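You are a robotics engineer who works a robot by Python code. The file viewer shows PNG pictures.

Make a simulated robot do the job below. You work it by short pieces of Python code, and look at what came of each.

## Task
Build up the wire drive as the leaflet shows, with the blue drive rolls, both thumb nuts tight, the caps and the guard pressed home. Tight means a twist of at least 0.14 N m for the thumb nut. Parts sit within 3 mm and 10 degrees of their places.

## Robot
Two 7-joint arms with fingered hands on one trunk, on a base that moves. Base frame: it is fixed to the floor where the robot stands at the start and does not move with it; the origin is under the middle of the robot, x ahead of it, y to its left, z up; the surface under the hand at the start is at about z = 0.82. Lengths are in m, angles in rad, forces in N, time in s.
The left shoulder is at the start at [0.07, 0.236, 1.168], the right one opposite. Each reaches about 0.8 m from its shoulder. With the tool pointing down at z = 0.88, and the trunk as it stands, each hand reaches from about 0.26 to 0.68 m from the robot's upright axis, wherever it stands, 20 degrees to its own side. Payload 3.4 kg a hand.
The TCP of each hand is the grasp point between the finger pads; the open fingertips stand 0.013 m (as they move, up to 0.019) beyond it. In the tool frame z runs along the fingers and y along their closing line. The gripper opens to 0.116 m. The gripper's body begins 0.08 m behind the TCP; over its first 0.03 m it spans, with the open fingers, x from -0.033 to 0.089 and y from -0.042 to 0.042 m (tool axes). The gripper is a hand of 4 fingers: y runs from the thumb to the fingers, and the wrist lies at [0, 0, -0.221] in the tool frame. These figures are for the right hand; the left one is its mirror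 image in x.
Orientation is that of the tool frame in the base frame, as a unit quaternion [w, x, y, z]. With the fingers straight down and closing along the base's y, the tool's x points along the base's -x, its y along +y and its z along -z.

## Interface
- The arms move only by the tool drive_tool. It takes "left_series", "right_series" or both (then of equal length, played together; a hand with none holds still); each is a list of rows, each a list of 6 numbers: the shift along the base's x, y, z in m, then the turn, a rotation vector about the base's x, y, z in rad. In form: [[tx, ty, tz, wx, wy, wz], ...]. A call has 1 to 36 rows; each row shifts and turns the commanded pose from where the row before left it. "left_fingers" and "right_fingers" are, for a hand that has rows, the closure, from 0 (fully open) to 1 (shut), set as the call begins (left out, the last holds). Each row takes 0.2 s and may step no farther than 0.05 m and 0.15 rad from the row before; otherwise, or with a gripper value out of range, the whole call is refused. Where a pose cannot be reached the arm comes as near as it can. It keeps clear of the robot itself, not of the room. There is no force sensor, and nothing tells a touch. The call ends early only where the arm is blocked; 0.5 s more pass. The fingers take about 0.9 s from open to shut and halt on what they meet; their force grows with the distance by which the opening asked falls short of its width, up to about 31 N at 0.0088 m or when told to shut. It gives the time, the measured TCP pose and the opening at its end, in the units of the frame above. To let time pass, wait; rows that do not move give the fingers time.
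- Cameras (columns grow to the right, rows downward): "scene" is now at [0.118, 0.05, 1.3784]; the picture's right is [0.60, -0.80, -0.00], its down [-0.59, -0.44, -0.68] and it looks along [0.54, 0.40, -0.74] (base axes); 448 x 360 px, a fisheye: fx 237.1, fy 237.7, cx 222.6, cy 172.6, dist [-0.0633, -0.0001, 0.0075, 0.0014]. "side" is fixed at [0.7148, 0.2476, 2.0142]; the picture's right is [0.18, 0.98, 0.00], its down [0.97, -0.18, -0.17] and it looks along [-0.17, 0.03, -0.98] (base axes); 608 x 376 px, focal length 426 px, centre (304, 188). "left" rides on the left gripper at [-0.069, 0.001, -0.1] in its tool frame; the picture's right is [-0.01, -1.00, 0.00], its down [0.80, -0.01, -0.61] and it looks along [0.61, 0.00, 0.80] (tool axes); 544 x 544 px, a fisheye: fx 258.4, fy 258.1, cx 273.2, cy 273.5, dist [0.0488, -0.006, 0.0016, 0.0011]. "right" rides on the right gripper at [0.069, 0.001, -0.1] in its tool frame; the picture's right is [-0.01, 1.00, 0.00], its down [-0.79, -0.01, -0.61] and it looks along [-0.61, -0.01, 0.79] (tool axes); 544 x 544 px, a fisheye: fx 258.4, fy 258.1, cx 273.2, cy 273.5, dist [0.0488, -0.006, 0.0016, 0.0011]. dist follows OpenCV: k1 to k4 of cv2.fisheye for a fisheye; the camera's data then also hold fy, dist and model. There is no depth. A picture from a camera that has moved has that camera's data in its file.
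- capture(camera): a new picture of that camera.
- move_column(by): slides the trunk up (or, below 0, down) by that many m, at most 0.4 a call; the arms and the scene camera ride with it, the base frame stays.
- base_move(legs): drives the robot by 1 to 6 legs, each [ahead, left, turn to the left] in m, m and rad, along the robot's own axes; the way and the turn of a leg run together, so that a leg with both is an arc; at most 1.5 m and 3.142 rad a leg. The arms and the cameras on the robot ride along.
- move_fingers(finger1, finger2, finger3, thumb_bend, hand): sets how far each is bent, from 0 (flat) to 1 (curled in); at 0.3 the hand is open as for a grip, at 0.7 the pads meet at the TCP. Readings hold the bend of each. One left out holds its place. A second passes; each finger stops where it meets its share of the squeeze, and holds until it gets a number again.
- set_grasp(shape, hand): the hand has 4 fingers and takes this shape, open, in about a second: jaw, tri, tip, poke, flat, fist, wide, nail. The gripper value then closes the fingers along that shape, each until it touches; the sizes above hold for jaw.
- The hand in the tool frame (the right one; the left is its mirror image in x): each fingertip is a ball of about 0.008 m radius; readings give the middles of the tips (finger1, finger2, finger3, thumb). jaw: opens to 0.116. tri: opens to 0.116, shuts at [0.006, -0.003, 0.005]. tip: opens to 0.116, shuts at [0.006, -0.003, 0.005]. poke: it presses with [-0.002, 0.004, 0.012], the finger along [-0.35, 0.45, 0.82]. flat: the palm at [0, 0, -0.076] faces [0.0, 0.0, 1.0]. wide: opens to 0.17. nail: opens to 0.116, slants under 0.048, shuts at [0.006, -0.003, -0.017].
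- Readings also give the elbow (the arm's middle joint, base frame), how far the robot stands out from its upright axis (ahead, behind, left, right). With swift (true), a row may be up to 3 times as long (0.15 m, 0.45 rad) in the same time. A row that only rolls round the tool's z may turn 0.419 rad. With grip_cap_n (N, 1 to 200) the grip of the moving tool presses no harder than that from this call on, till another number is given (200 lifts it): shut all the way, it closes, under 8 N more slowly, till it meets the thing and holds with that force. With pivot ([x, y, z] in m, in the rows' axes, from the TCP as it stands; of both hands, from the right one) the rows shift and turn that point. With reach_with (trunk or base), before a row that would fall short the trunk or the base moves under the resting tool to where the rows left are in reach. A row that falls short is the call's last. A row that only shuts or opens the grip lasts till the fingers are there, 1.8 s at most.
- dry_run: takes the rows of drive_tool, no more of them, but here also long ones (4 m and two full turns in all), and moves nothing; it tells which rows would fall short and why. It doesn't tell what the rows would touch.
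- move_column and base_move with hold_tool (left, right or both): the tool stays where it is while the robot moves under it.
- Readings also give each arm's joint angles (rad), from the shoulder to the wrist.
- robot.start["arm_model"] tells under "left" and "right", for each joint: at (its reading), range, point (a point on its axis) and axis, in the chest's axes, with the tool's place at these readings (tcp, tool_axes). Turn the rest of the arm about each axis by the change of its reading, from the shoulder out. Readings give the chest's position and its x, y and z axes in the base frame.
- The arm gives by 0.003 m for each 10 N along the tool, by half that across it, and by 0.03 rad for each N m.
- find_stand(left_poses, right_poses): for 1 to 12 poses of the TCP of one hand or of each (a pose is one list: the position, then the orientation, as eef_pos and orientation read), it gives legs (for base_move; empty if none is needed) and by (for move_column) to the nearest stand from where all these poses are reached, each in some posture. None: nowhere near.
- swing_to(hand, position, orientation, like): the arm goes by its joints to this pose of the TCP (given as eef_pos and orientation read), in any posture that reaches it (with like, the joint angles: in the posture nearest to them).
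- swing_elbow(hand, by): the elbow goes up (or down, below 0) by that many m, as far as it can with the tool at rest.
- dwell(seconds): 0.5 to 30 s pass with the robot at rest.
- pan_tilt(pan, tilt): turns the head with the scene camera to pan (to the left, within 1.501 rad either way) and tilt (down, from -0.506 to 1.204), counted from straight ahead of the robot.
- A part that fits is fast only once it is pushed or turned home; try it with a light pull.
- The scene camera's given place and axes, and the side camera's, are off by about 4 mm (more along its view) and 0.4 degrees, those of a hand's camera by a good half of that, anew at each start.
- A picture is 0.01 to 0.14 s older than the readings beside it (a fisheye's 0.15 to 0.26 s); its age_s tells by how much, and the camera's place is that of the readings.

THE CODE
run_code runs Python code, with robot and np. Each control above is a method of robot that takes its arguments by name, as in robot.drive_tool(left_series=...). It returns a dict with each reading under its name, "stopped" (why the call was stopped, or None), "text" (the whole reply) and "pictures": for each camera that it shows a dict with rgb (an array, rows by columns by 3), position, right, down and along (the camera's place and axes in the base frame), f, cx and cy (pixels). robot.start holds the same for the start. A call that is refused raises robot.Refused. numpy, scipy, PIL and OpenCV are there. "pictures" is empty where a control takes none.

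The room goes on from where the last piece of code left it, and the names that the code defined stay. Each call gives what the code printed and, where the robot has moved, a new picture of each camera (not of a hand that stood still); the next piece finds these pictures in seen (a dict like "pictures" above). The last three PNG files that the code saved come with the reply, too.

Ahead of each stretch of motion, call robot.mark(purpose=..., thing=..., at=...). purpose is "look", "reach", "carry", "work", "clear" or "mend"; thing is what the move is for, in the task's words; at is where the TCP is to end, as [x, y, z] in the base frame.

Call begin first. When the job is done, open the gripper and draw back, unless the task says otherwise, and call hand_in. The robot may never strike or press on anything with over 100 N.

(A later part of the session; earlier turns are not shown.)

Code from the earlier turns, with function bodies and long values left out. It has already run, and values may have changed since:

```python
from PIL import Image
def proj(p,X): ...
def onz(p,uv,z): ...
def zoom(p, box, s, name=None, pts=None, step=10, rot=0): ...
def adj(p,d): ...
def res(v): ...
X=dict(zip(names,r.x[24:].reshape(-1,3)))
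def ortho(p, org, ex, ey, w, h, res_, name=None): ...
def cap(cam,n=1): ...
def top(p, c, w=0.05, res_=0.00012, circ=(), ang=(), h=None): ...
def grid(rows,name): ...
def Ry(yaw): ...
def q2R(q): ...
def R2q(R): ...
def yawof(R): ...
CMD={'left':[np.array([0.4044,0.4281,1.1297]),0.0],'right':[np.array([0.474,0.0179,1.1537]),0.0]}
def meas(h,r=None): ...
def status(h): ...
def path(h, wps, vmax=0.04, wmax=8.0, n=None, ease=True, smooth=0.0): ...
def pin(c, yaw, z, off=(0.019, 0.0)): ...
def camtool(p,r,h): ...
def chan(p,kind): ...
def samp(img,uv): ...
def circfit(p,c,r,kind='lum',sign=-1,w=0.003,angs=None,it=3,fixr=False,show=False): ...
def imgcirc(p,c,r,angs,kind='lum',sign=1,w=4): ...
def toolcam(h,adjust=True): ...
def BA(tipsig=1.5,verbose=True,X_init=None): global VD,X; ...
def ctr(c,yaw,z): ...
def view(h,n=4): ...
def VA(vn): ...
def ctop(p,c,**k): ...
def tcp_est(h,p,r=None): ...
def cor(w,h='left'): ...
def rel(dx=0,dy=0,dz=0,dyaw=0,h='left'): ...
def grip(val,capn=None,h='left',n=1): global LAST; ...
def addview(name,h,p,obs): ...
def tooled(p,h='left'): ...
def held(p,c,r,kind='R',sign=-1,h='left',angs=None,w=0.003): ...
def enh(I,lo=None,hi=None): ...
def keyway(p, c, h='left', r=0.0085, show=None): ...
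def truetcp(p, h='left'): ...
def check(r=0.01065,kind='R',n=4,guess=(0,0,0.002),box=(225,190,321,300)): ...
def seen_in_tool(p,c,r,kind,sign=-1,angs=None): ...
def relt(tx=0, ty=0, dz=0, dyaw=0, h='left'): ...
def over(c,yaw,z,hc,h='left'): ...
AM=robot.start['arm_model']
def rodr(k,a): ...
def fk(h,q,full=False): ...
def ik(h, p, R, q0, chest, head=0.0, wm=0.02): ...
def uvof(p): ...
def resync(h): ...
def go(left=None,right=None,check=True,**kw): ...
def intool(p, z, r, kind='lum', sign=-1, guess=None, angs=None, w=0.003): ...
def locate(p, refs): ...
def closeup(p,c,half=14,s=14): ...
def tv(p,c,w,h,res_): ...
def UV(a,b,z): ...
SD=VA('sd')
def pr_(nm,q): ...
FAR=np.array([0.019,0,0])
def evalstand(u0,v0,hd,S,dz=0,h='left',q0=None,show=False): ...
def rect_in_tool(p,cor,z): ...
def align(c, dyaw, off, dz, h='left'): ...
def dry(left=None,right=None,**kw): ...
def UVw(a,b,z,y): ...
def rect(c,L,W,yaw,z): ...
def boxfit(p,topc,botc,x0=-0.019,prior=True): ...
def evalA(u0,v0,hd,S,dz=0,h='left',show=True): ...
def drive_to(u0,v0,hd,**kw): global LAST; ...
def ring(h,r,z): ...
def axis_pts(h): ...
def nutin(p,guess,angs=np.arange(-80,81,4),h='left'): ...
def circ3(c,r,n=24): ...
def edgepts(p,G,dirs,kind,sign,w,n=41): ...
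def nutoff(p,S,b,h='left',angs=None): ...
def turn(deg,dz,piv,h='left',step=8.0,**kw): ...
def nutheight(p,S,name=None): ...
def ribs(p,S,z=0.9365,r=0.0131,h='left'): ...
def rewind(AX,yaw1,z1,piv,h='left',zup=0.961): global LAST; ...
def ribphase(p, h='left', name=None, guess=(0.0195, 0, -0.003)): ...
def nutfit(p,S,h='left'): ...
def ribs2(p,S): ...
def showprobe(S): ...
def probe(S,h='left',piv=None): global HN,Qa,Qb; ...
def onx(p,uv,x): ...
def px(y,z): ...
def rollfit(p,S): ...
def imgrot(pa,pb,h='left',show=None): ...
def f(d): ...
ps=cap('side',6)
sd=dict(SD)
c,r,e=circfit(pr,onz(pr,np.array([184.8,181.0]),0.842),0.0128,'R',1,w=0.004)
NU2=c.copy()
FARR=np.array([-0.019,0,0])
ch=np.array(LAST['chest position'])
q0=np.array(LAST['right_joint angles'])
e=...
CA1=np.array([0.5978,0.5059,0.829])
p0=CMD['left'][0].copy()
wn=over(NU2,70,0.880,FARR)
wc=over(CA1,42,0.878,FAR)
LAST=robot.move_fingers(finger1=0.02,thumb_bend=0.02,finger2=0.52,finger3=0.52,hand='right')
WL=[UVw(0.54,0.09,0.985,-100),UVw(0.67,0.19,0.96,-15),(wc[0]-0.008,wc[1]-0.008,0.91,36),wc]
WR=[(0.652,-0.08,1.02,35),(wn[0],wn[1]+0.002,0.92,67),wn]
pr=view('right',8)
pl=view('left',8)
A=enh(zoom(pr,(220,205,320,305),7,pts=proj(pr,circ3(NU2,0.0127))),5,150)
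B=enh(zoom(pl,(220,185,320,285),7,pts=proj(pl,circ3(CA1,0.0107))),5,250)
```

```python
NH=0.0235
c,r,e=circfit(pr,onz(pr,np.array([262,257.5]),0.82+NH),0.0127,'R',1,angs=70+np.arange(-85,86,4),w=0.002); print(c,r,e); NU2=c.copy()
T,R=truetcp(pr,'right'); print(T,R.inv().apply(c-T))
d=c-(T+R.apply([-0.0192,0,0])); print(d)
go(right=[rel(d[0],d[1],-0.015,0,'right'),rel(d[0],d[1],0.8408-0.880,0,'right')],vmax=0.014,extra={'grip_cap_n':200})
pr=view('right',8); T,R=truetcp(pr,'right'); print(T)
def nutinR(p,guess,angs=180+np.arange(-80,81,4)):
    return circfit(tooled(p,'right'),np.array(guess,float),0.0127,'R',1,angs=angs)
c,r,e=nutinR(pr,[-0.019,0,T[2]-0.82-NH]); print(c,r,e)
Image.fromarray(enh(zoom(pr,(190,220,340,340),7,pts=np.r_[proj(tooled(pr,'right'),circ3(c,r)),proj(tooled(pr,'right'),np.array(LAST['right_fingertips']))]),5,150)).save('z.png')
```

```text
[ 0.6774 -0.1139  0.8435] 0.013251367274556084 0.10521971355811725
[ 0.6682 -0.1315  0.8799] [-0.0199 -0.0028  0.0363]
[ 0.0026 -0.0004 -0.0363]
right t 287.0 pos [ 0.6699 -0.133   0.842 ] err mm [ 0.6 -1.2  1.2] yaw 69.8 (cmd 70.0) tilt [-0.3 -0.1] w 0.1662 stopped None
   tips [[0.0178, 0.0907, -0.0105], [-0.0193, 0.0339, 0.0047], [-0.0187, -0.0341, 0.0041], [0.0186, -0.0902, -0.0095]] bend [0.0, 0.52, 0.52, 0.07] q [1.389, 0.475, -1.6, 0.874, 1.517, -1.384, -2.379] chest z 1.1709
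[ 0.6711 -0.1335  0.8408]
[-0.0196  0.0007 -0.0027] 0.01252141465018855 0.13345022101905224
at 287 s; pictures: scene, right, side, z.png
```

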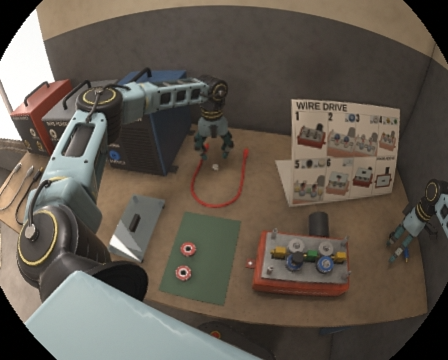

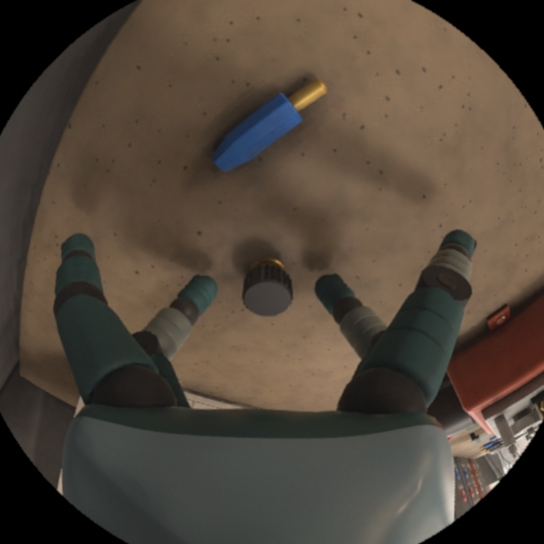

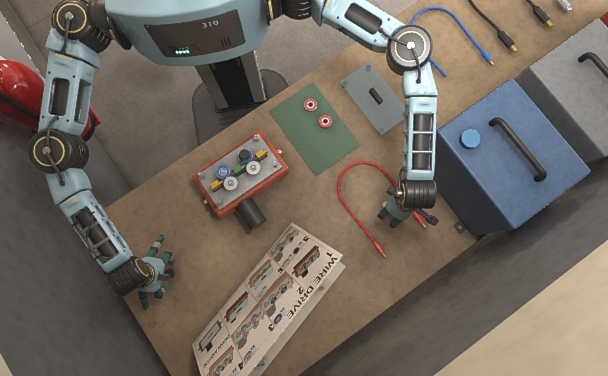

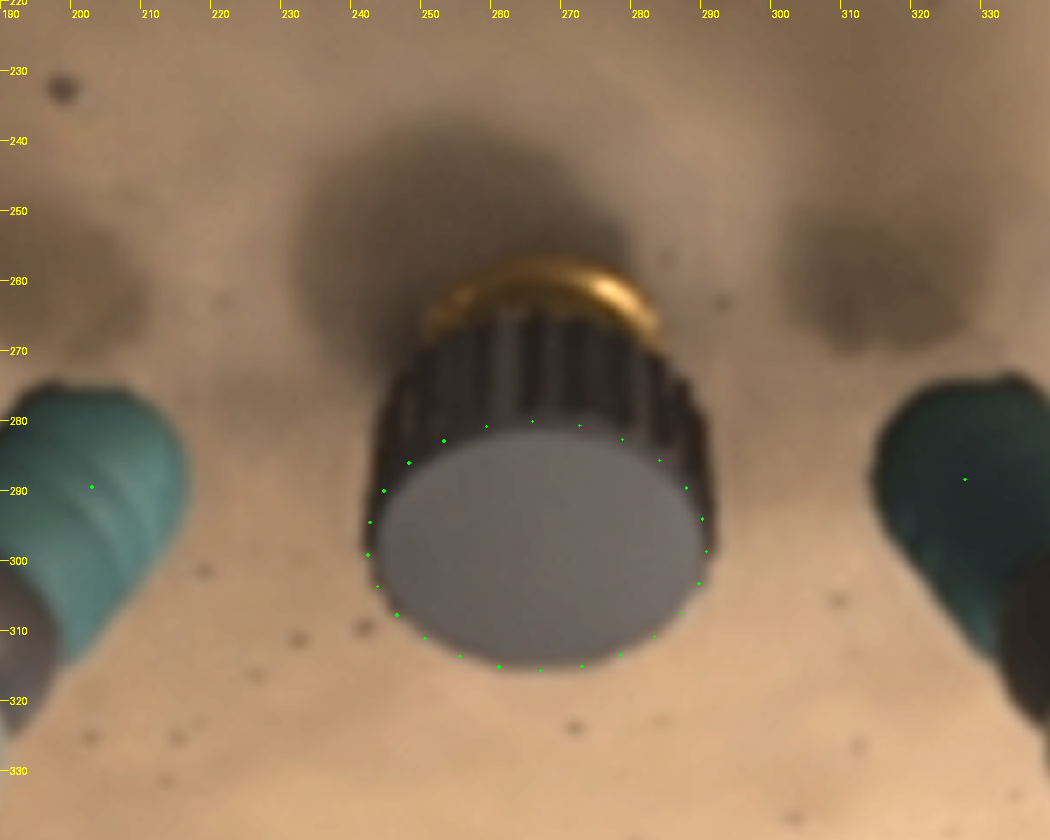

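```python
R_pre=pr
LAST=robot.move_fingers(finger2=0.85,finger3=0.85,hand='right'); status('right')
R_pin=view('right',8)
c,r,e=nutinR(R_pin,[-0.0196,0,-0.0033],180+np.arange(-55,56,3)); print(c,r,e)
hcR=c.copy()
w=over(X['S2'],147,0.957,hcR)
robot.mark(purpose='carry',thing='thumb nut',at=[float(w[0]),float(w[1]),0.94])
W=[rel(0,0,0.02,0,'right'),rel(-0.02,0.012,0.095,8,'right'),(0.555,-0.005,0.975,120),(w[0]+0.01,w[1]-0.008,0.975,145),w]
print(dry(right=W,smooth=1.0,vmax=0.035))
grid([[enh(zoom(q,(220,240,320,330),6),5,150) for q in (R_pre,R_pin)]],'z.png')
```

```text
right t 287.8 pos [ 0.67   -0.133   0.8422] err mm [ 0.7 -1.2  1.4] yaw 69.8 (cmd 70.0) tilt [-0.3 -0.2] w 0.1662 stopped None
   tips [[0.0178, 0.0907, -0.0105], [-0.0189, 0.0175, 0.0036], [-0.0195, -0.0181, 0.0026], [0.0186, -0.0902, -0.0095]] bend [0.0, 0.64, 0.64, 0.07] q [1.389, 0.475, -1.6, 0.874, 1.517, -1.384, -2.379] chest z 1.1709
[-0.0202 -0.0002 -0.0033] 0.012402697645795857 0.07753638644946402
every row is in reach
at 288 s; pictures: scene, side, z.png
```

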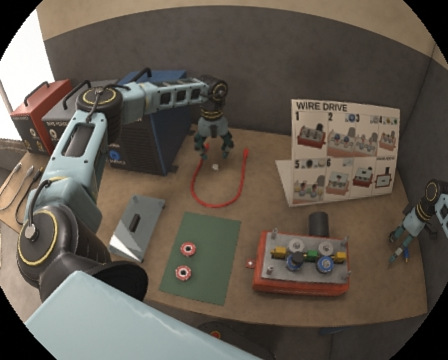

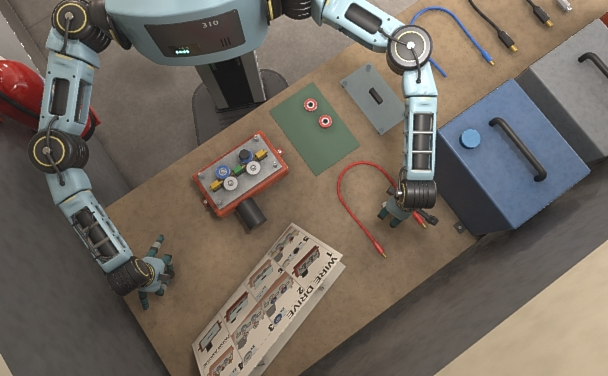

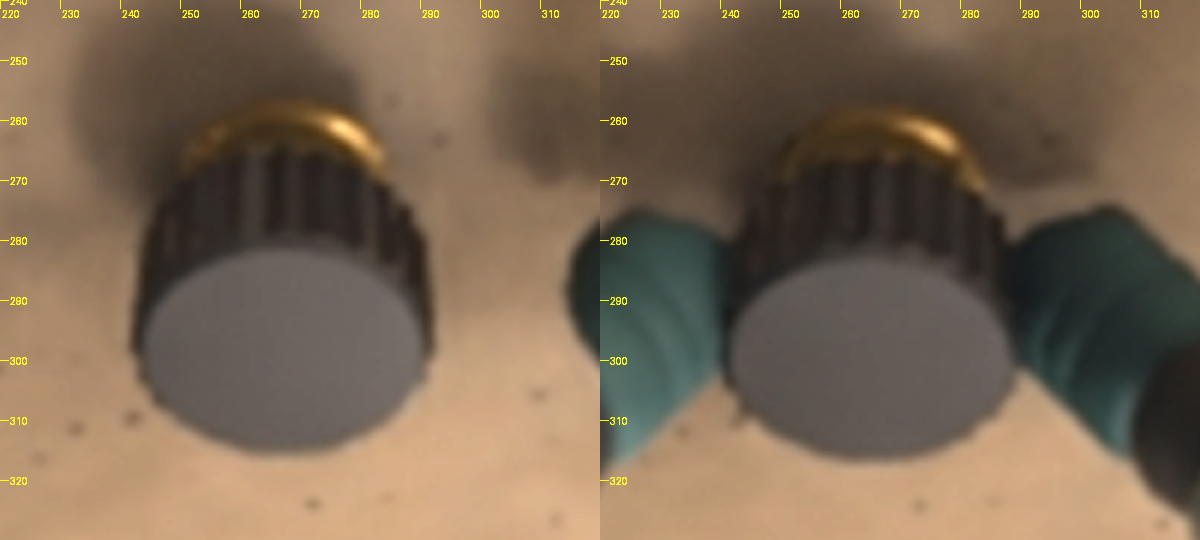

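```python
go(right=W,smooth=1.0,vmax=0.035)
pr=view('right',8)
c,r,e=nutinR(pr,hcR,180+np.arange(-55,56,3)); print(c,r,e)
tpr=tooled(pr,'right')
cb,rb,eb=circfit(tpr,[-0.0195,0,-0.0033+NH],0.0105,'R-B',-1,w=0.002,angs=np.arange(-70,71,5),fixr=True); print('collar',cb)
cb0,_,_=circfit(tooled(R_pre,'right'),[-0.0195,0,-0.0027+NH],0.0105,'R-B',-1,w=0.002,angs=np.arange(-70,71,5),fixr=True); print('collar on the table',cb0)
bR=np.array([-0.0198,0.0,-0.0033+NH])
off,bw=nutoff(pr,'S2',bR,'right')
pts=np.r_[proj(tpr,circ3(c,r)),proj(pr,circ3(np.r_[X['S2'][:2],0.9137],0.01067))]
Image.fromarray(enh(zoom(pr,(210,205,320,330),8,pts=pts),5,200)).save('z.png')
```

```text
right t 291.4 pos [0.4572 0.072  0.9569] err mm [-2.  -0.4 -0.1] yaw 147.0 (cmd 147.0) tilt [ 0.  -0.3] w 0.1662 stopped None
   tips [[0.0178, 0.0907, -0.0105], [-0.0189, 0.0175, 0.0036], [-0.0195, -0.0181, 0.0026], [0.0186, -0.0902, -0.0095]] bend [0.0, 0.64, 0.64, 0.07] q [1.569, 0.476, -1.552, 1.916, 1.573, -1.59, -2.691] chest z 1.1728
[-0.0208 -0.0003 -0.0033] 0.011877073047854366 0.06830167471560608
collar [-0.0198  0.0001  0.0202]
collar on the table [-0.0194  0.0007  0.0208]
hub r 0.01060 e 0.05 bottom z 0.9362 off world mm [ 1.2779 -0.487 ] tool [ 1.3365 -0.2901]
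at 291 s; pictures: scene, right, side, z.png
```

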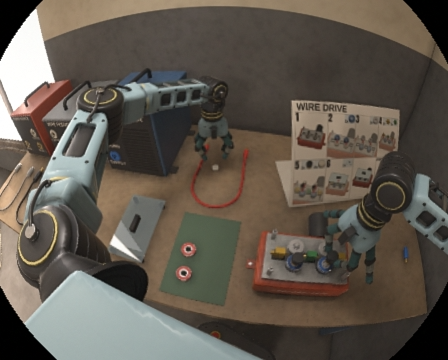

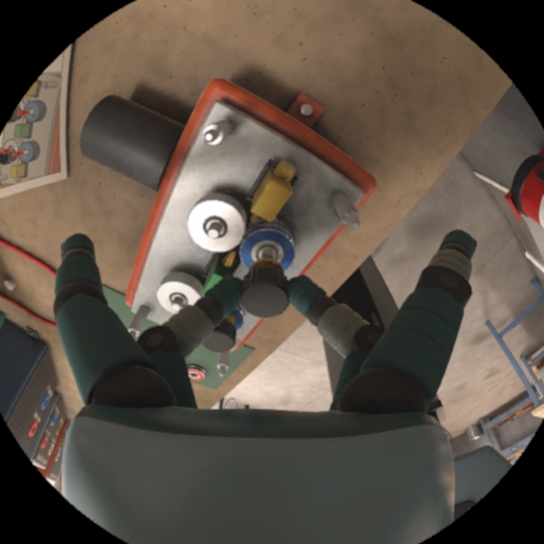

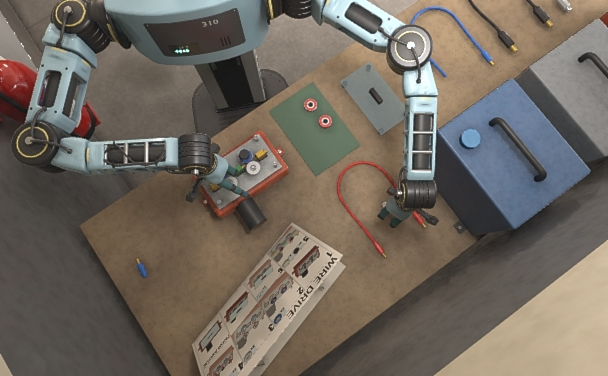

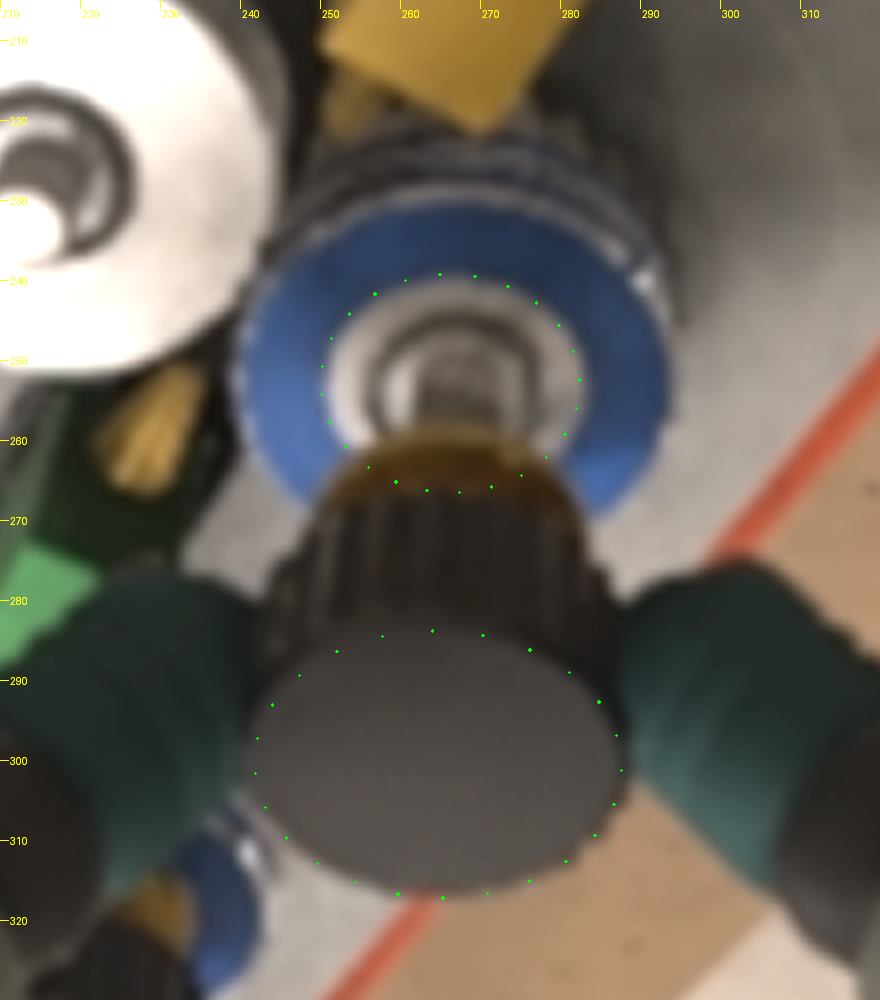

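```python
go(right=[rel(-off[0],-off[1],-0.007,0,'right')],vmax=0.003)
pr=view('right',8); off,bw=nutoff(pr,'S2',bR,'right',angs=np.arange(-75,76,3))
Image.fromarray(enh(zoom(pr,(220,215,310,325),9),5,200)).save('z.png')
```

```text
right t 293.5 pos [0.4576 0.0725 0.9494] err mm [-0.3 -0.4 -0.6] yaw 147.0 (cmd 147.0) tilt [-0.3 -0. ] w 0.1662 stopped None
   tips [[0.0178, 0.0907, -0.0105], [-0.0189, 0.0175, 0.0036], [-0.0195, -0.0181, 0.0026], [0.0186, -0.0902, -0.0095]] bend [0.0, 0.64, 0.64, 0.07] q [1.571, 0.48, -1.578, 1.92, 1.569, -1.562, -2.693] chest z 1.1743
hub r 0.01079 e 0.08 bottom z 0.9291 off world mm [ 0.1742 -0.0842] tool [ 0.1919 -0.0245]
at 294 s; pictures: scene, right, side, z.png
```

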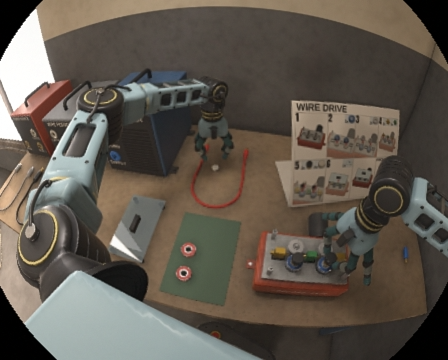

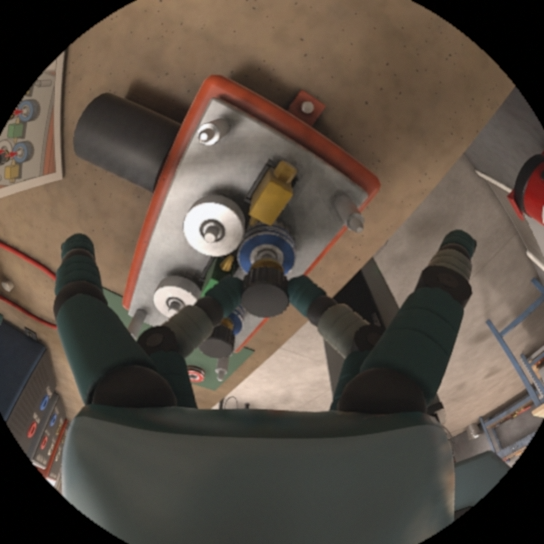

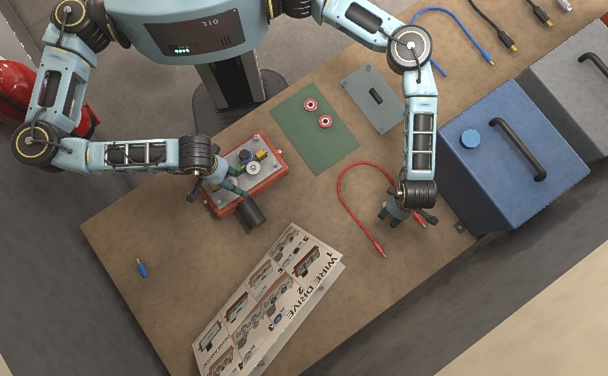

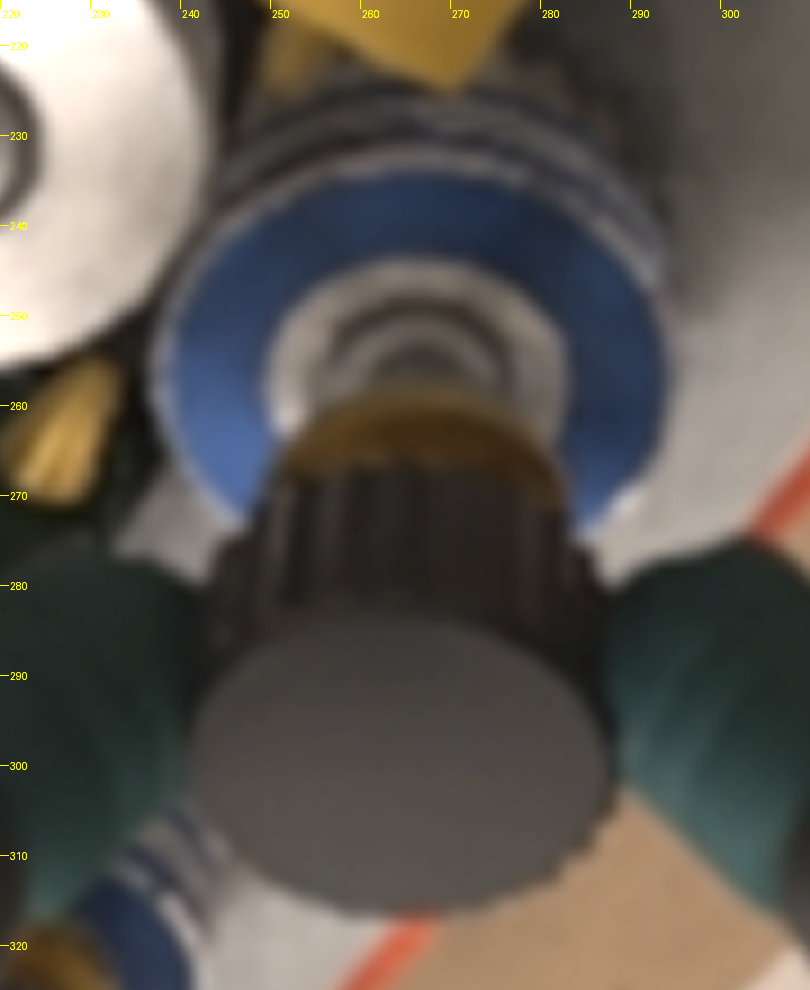

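```python
go(right=[rel(-off[0],-off[1],-0.010,0,'right')],vmax=0.0025)
pr=view('right',8); off,bw=nutoff(pr,'S2',bR,'right',angs=np.arange(-60,61,3))
HN='right'; U=ribs2(pr,'S2')
Image.fromarray(enh(zoom(pr,(220,215,310,325),9),5,200)).save('z.png')
```

```text
right t 295.1 pos [0.4586 0.0727 0.9418] err mm [ 0.9 -0.3  1.8] yaw 146.9 (cmd 147.0) tilt [-0.2  0.1] w 0.1662 stopped None
   tips [[0.0178, 0.0907, -0.0105], [-0.0189, 0.0175, 0.0036], [-0.0195, -0.0181, 0.0026], [0.0186, -0.0902, -0.0095]] bend [0.0, 0.64, 0.64, 0.07] q [1.555, 0.478, -1.588, 1.916, 1.55, -1.55, -2.693] chest z 1.1744
hub r 0.01047 e 0.05 bottom z 0.9196 off world mm [-0.2922 -0.2013] tool [-0.1345  0.3283]
yaw 146.8 top z 0.9429, in tool [-0.0196 -0.0003 -0.0031]
at 295 s; pictures: scene, right, side, z.png
```

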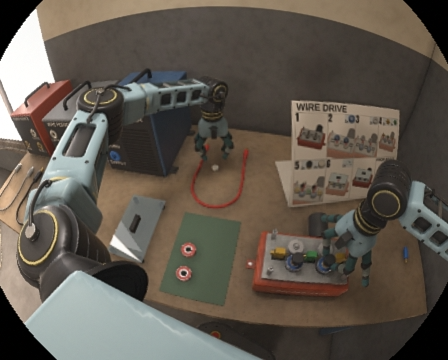

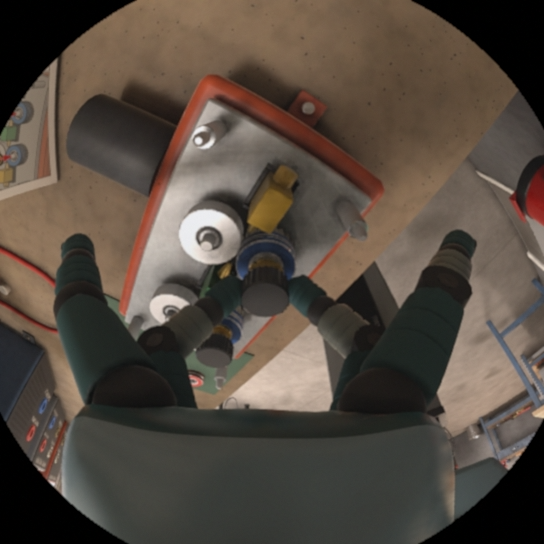

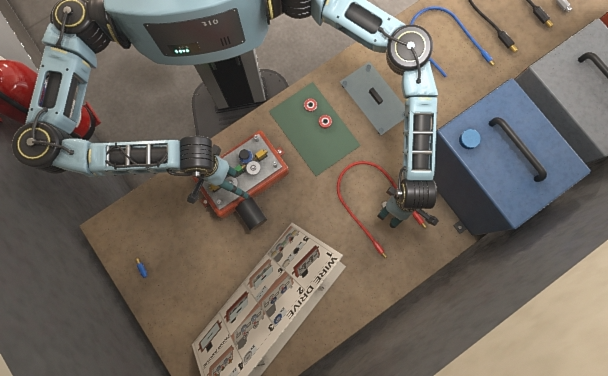

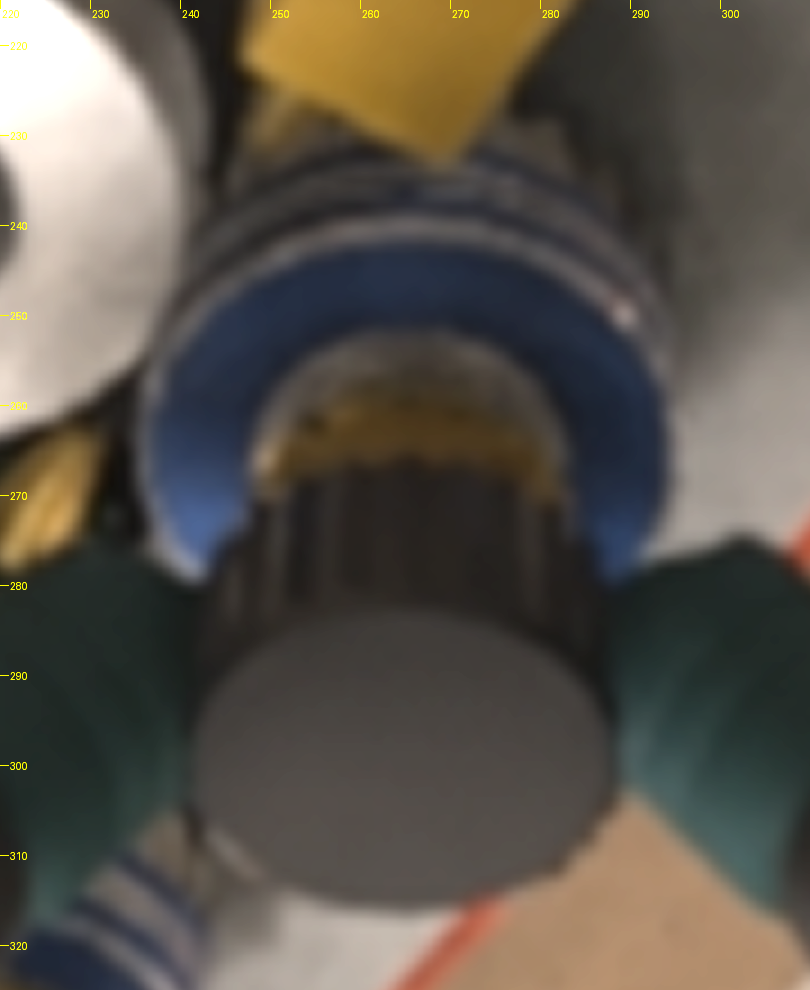

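```python
PIVR=[-0.0196,-0.0002]
robot.mark(purpose='work',thing='thumb nut',at=[float(X['S2'][0]),float(X['S2'][1]),0.935])
turn(-150,-0.002,PIVR,h='right')
q=view('right',8); U=ribs2(q,'S2')
Image.fromarray(enh(zoom(q,(220,215,310,325),9),5,200)).save('z.png')
```

```text
axis [0.4414 0.0838 0.94  ]
right t 299.8 pos [0.4202 0.0837 0.9396] err mm [-1.6 -1.4  1.6] yaw -2.6 (cmd -3.0) tilt [-0.  -0.1] w 0.1662 stopped None
   tips [[0.0178, 0.0907, -0.0105], [-0.0189, 0.0175, 0.0036], [-0.0195, -0.0181, 0.0026], [0.0186, -0.0902, -0.0095]] bend [0.0, 0.64, 0.64, 0.07] q [1.559, 0.456, -1.595, 2.025, 1.543, -1.55, 0.049] chest z 1.1731
yaw -2.7 top z 0.9434, in tool [-0.0219 -0.0001 -0.0029]
at 300 s; pictures: scene, right, side, z.png
```

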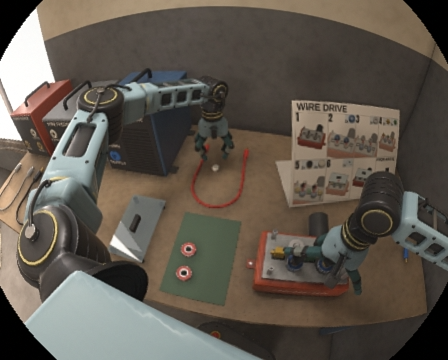

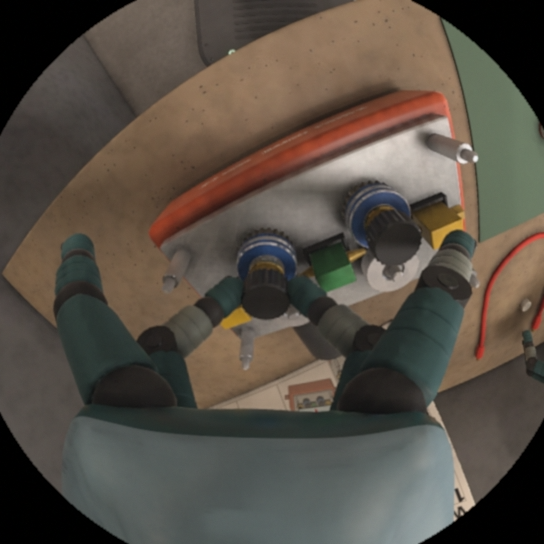

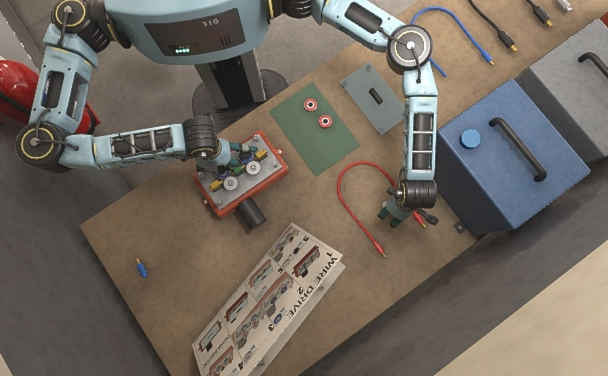

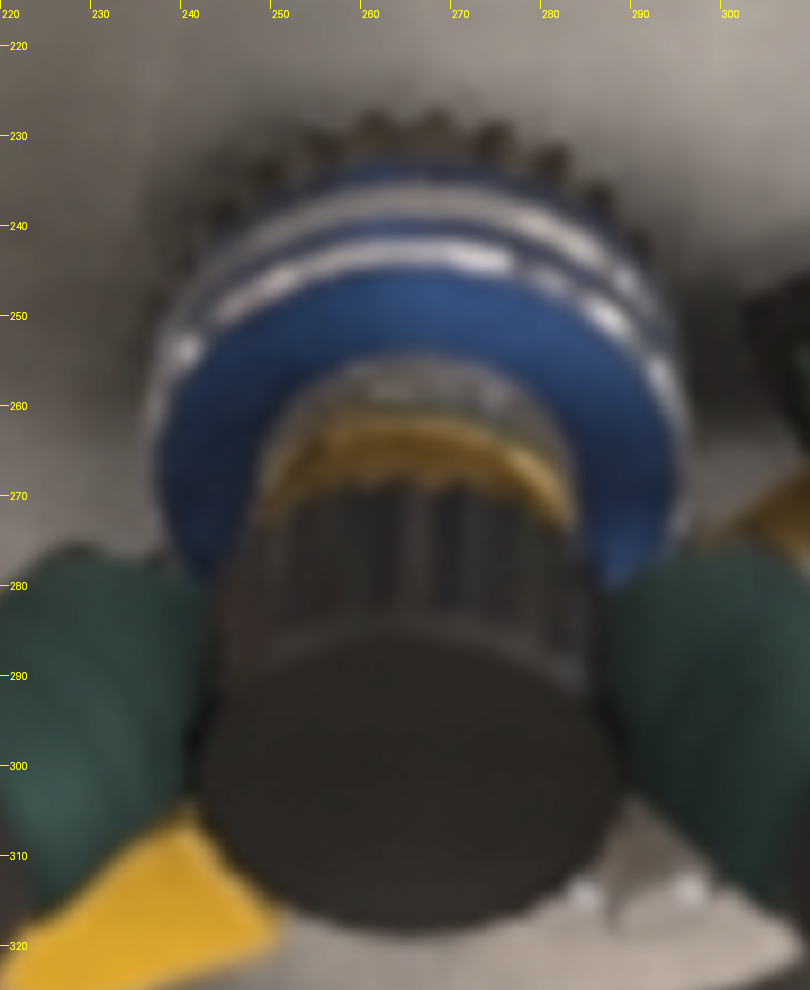

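```python
turn(-162,-0.0004,[-0.0201,0.0],h='right')
q=view('right',8); U=ribs2(q,'S2')
LAST=robot.move_fingers(finger2=0.57,finger3=0.57,hand='right'); status('right')
q=view('right',8); U=ribs2(q,'S2'); print(truetcp(q,'right')[0],nutfit(q,'S2','right'))
Image.fromarray(enh(zoom(q,(220,215,310,325),9),5,200)).save('z.png')
```

```text
axis [0.4419 0.084  0.938 ]
right t 305.0 pos [0.4613 0.0884 0.9388] err mm [-0.  -0.8  1.2] yaw -165.1 (cmd -165.0) tilt [-0.1  0.2] w 0.1662 stopped None
   tips [[0.0178, 0.0907, -0.0105], [-0.0189, 0.0172, 0.003], [-0.0195, -0.0181, 0.0026], [0.0186, -0.0902, -0.0095]] bend [0.0, 0.64, 0.64, 0.07] q [1.497, 0.421, -1.541, 1.866, 1.506, -1.587, 2.756] chest z 1.1755
yaw -165.1 top z 0.9426, in tool [-0.0217 -0.0003 -0.0033]
right t 306.4 pos [0.461  0.0882 0.9389] err mm [-0.3 -1.   1.3] yaw -165.1 (cmd -165.0) tilt [-0.2  0.3] w 0.1662 stopped None
   tips [[0.0178, 0.0907, -0.0105], [-0.0189, 0.0284, 0.0052], [-0.0193, -0.0284, 0.0058], [0.0186, -0.0902, -0.0095]] bend [0.0, 0.56, 0.56, 0.07] q [1.497, 0.422, -1.541, 1.868, 1.506, -1.587, 2.756] chest z 1.1756
yaw -165.1 top z 0.9429, in tool [-0.0219 -0.0006 -0.0035]
[0.4626 0.088  0.9395] (array([0.4413, 0.083 , 0.9137]), np.float64(0.9429207738523907), np.float64(11.622741691875254))
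at 306 s; pictures: scene, right, side, z.png
```

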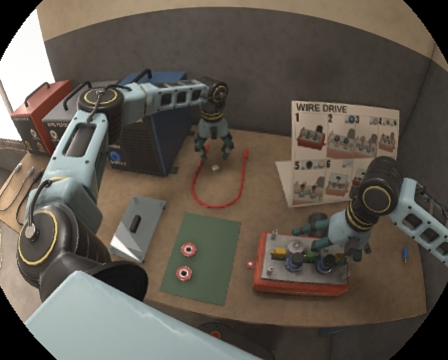

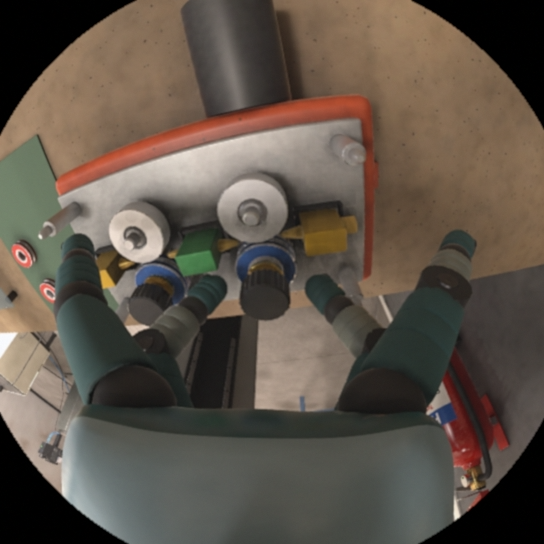

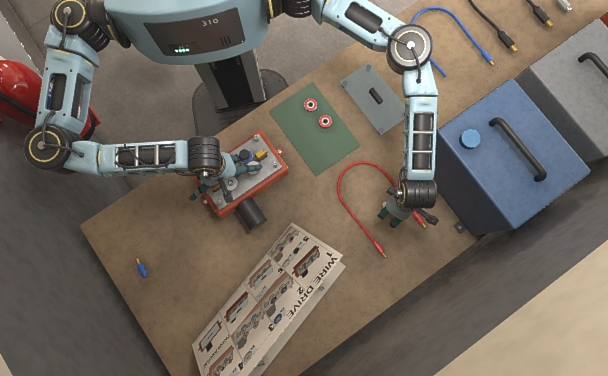

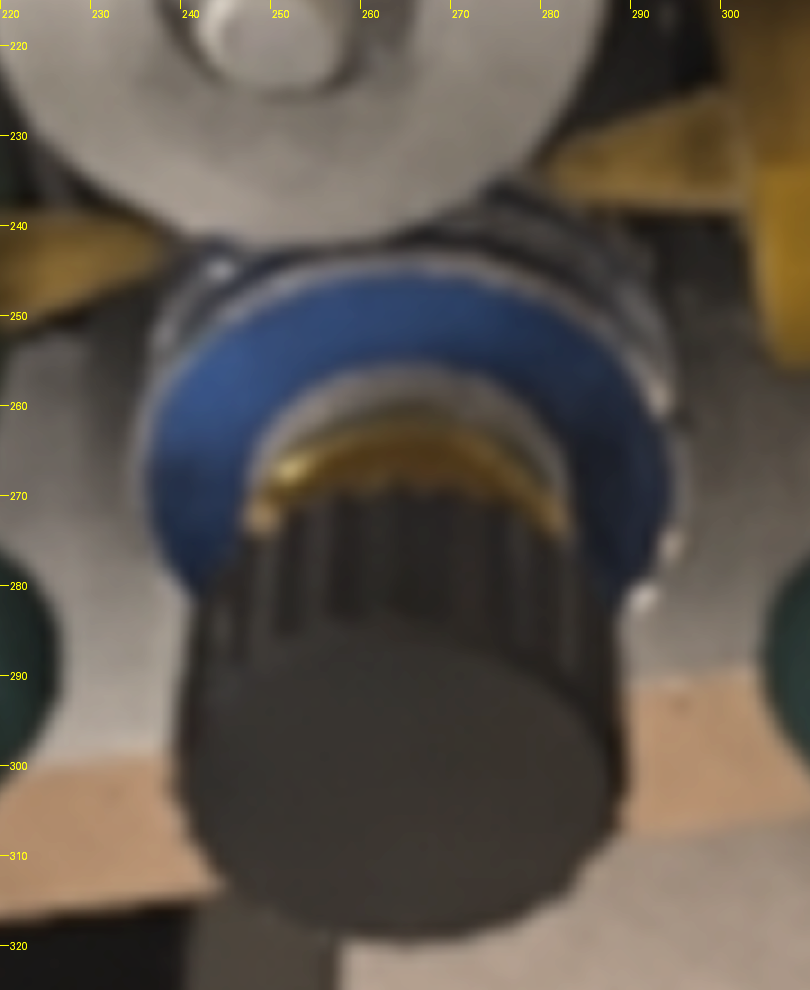

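```python
AX2=np.array([0.4419,0.0832,0]); PIVR=[-0.0190,-0.0002]
CMD['right'][0][2]=0.9392
rewind(AX2,147,0.9385,PIVR,h='right',zup=0.961)
q=view('right',8); U=ribs2(q,'S2'); print(truetcp(q,'right')[0])
grid([[enh(zoom(p_,(225,230,305,325),8),5,200) for p_ in (pr,q)]],'z.png')
```

```text
21 every row is in reach
right t 311.3 pos [0.4589 0.0717 0.9371] err mm [ 1.2 -1.  -1.4] yaw 147.0 (cmd 147.0) tilt [ 0.1 -0.1] w 0.1662 stopped None
   tips [[0.0178, 0.0907, -0.0105], [-0.0189, 0.0284, 0.0052], [-0.0193, -0.0284, 0.0058], [0.0186, -0.0902, -0.0095]] bend [0.0, 0.56, 0.56, 0.07] q [1.513, 0.478, -1.553, 1.916, 1.517, -1.583, -2.697] chest z 1.1741
yaw 147.1 top z 0.9423, in tool [-0.0207 -0.0009 -0.0049]
[0.4588 0.072  0.9374]
at 311 s; pictures: scene, right, side, z.png
```

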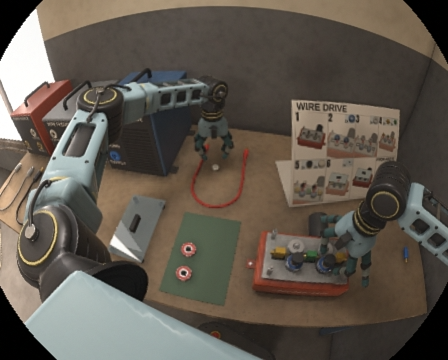

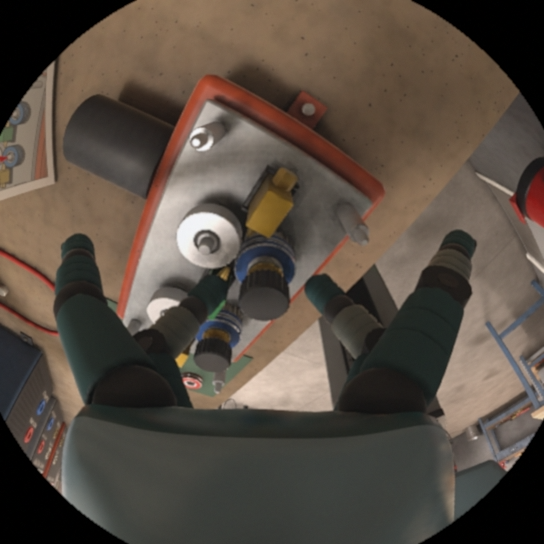

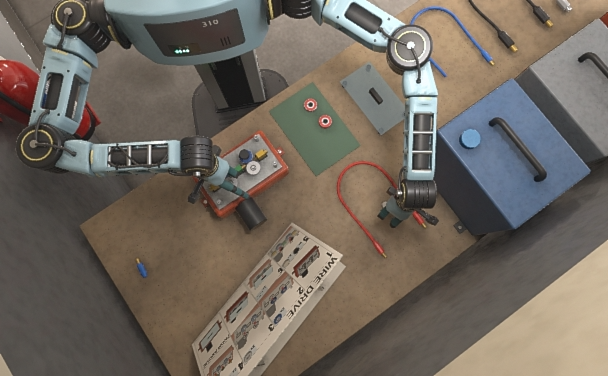

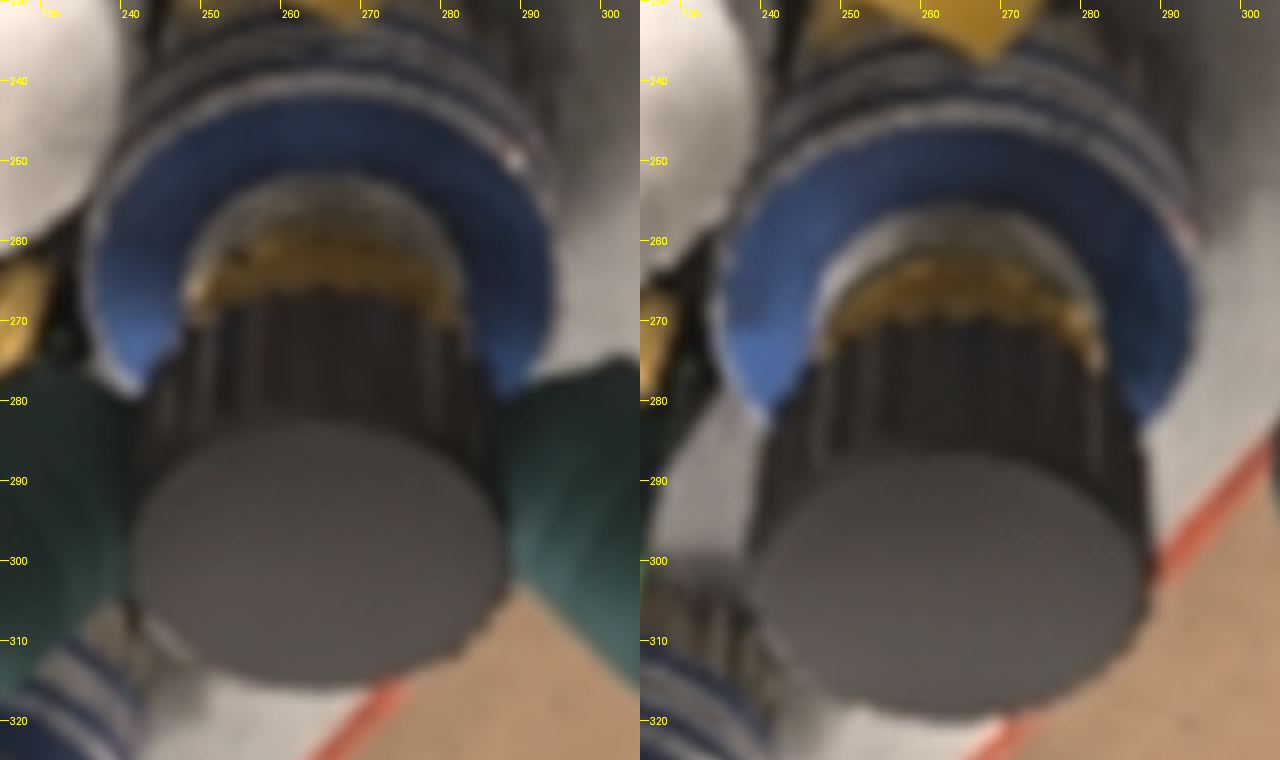

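```python
def turnax(AX,deg,dz,piv,h='right',step=8.2):
    # turn about a fixed upright axis; any offset at the start is faded out over the first 30 degrees
    p,y=CMD[h]; e=p-np.array(over(AX,y,p[2],piv)[:3]); n=int(np.ceil(abs(deg)/2)); W=[]
    for k in range(1,n+1):
        yy=y+deg*k/n; w=np.array(over(AX,yy,p[2]+dz*k/n,piv)); w[:3]+=e*max(0,1-abs(deg*k/n)/30); W.append(tuple(w))
    return go(**{h:W},wmax=step)
def pinch(h='right'):
    global LAST
    LAST=robot.move_fingers(finger2=0.85,finger3=0.85,hand=h)
def letgo(h='right'):
    global LAST
    LAST=robot.move_fingers(finger2=0.57,finger3=0.57,hand=h); status(h)
PIVR=[-0.0183,-0.0004]
pinch()
turnax(AX2,-262,-0.0007,PIVR)
q=view('right',8); U=ribs2(q,'S2')
turnax(AX2,-50,-0.0001,PIVR)
letgo()
q=view('right',8); U=ribs2(q,'S2'); zt=(truetcp(q,'right')[0][2]+LAST['right_eef_pos'][2])/2; print(zt)
Image.fromarray(enh(zoom(q,(220,215,310,325),9),5,200)).save('z.png')
```

```text
right t 319.9 pos [0.4498 0.1004 0.9377] err mm [-0.2  0.8 -0.1] yaw -115.2 (cmd -115.0) tilt [-0.1  0.2] w 0.1662 stopped None
   tips [[0.0178, 0.0907, -0.0105], [-0.0191, 0.018, 0.0033], [-0.0188, -0.0179, 0.003], [0.0186, -0.0902, -0.0095]] bend [0.0, 0.64, 0.63, 0.07] q [1.415, 0.386, -1.459, 1.881, 1.449, -1.66, 1.927] chest z 1.173
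yaw -115.2 top z 0.9415, in tool [-0.0193 -0.0004 -0.0049]
right t 322.3 pos [0.4597 0.0869 0.9368] err mm [ 0.  -0.7 -0.9] yaw -164.9 (cmd -165.0) tilt [0.1 0.1] w 0.1662 stopped None
   tips [[0.0178, 0.0907, -0.0105], [-0.0192, 0.0172, 0.0028], [-0.0191, -0.0192, 0.0027], [0.0186, -0.0902, -0.0095]] bend [0.0, 0.64, 0.63, 0.07] q [1.381, 0.419, -1.426, 1.88, 1.419, -1.681, 2.751] chest z 1.1744
right t 323.3 pos [0.4605 0.0866 0.9395] err mm [ 0.8 -1.   1.8] yaw -164.8 (cmd -165.0) tilt [0.1 0.1] w 0.1662 stopped None
   tips [[0.0178, 0.0907, -0.0105], [-0.0192, 0.0293, 0.0052], [-0.0194, -0.0294, 0.0045], [0.0186, -0.0902, -0.0095]] bend [0.0, 0.56, 0.55, 0.07] q [1.382, 0.419, -1.424, 1.88, 1.422, -1.684, 2.749] chest z 1.1745
yaw -164.9 top z 0.9412, in tool [-0.0192 -0.0015 -0.0033]
0.9386860701274846
at 323 s; pictures: scene, right, side, z.png
```

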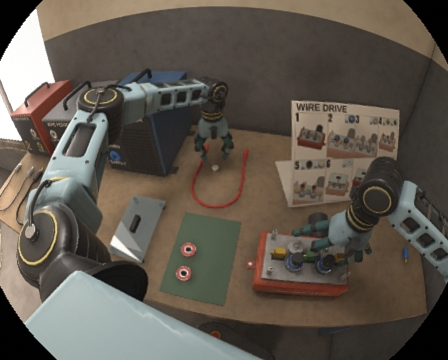

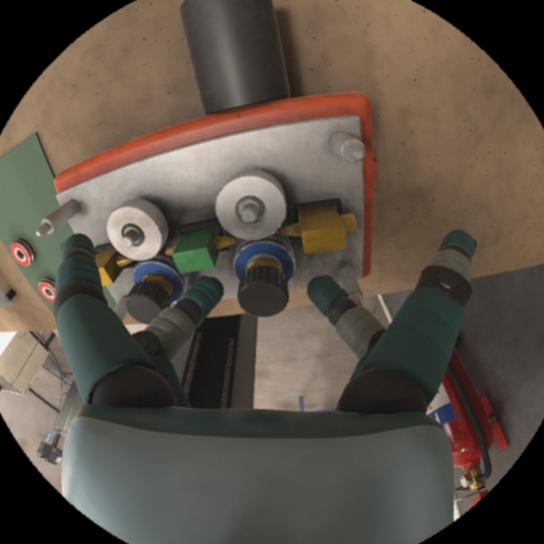

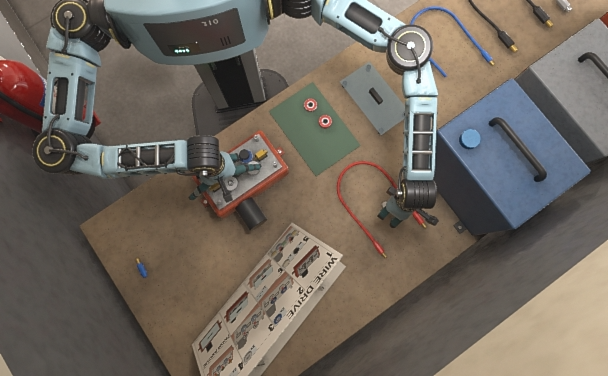

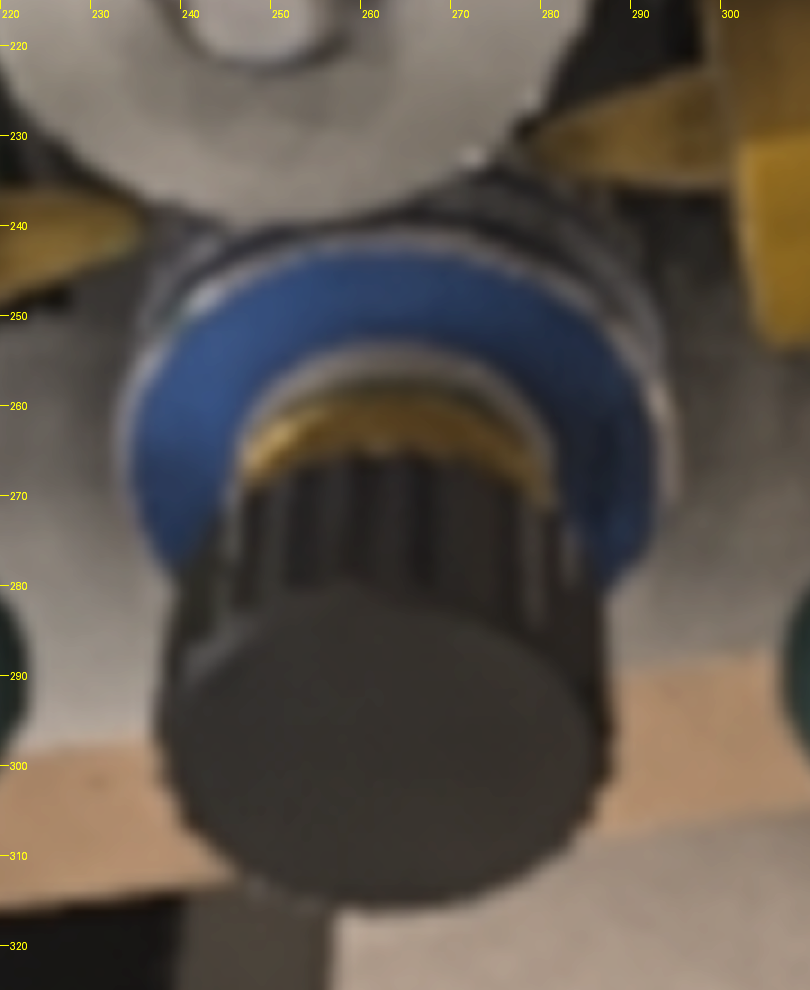

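```python
def stroke(z1,deg1=-262,deg2=-50):
    global q,zt
    CMD['right'][0][2]=zt
    rewind(AX2,147,z1,PIVR,h='right',zup=0.960)
    q=view('right',8); U=ribs2(q,'S2')
    pinch(); turnax(AX2,deg1,-0.0007,PIVR)
    if deg2:
        turnax(AX2,deg2,-0.0001,PIVR); letgo()
        q=view('right',8); U=ribs2(q,'S2'); zt=(truetcp(q,'right')[0][2]+LAST['right_eef_pos'][2])/2; print(zt)
        Image.fromarray(enh(zoom(q,(220,215,310,325),9),5,200)).save('z.png')
stroke(0.9375,-156,-156)
```

```text
21 every row is in reach
right t 327.9 pos [0.4555 0.0724 0.9354] err mm [-1.5 -0.5 -2.1] yaw 147.1 (cmd 147.0) tilt [0.  0.1] w 0.1663 stopped None
   tips [[0.0178, 0.0907, -0.0105], [-0.0187, 0.028, 0.0047], [-0.0194, -0.0294, 0.0045], [0.0186, -0.0902, -0.0095]] bend [0.0, 0.56, 0.56, 0.07] q [1.445, 0.48, -1.506, 1.927, 1.464, -1.613, -2.695] chest z 1.179
yaw 147.1 top z 0.9408, in tool [-0.0186 -0.0012 -0.0045]
right t 333.7 pos [0.4239 0.0867 0.937 ] err mm [0.  0.2 0.2] yaw -8.9 (cmd -9.0) tilt [-0.2  0.2] w 0.1663 stopped None
   tips [[0.0178, 0.0907, -0.0105], [-0.0184, 0.0181, 0.0031], [-0.0195, -0.0182, 0.0027], [0.0186, -0.0902, -0.0095]] bend [0.0, 0.64, 0.63, 0.07] q [1.379, 0.445, -1.445, 2.012, 1.431, -1.677, 0.14] chest z 1.1751
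right t 338.6 pos [0.4591 0.0875 0.9348] err mm [-0.6 -0.1 -1.9] yaw -164.9 (cmd -165.0) tilt [0.2 0.3] w 0.1663 stopped None
   tips [[0.0178, 0.0907, -0.0105], [-0.0189, 0.0174, 0.0027], [-0.0183, -0.0183, 0.0031], [0.0186, -0.0902, -0.0095]] bend [0.0, 0.64, 0.63, 0.07] q [1.271, 0.401, -1.328, 1.881, 1.335, -1.761, 2.735] chest z 1.1757
right t 339.6 pos [0.4592 0.0874 0.9366] err mm [-0.5 -0.2 -0.1] yaw -164.8 (cmd -165.0) tilt [0.1 0.2] w 0.1663 stopped None
   tips [[0.0178, 0.0907, -0.0105], [-0.019, 0.0293, 0.0048], [-0.0187, -0.0285, 0.0043], [0.0186, -0.0902, -0.0095]] bend [0.0, 0.56, 0.55, 0.07] q [1.274, 0.4, -1.326, 1.878, 1.34, -1.765, 2.731] chest z 1.1757
yaw -165.0 top z 0.9407, in tool [-0.0201 -0.0008 -0.0035]
0.9369266237443445
at 340 s; pictures: scene, side, z.png
```

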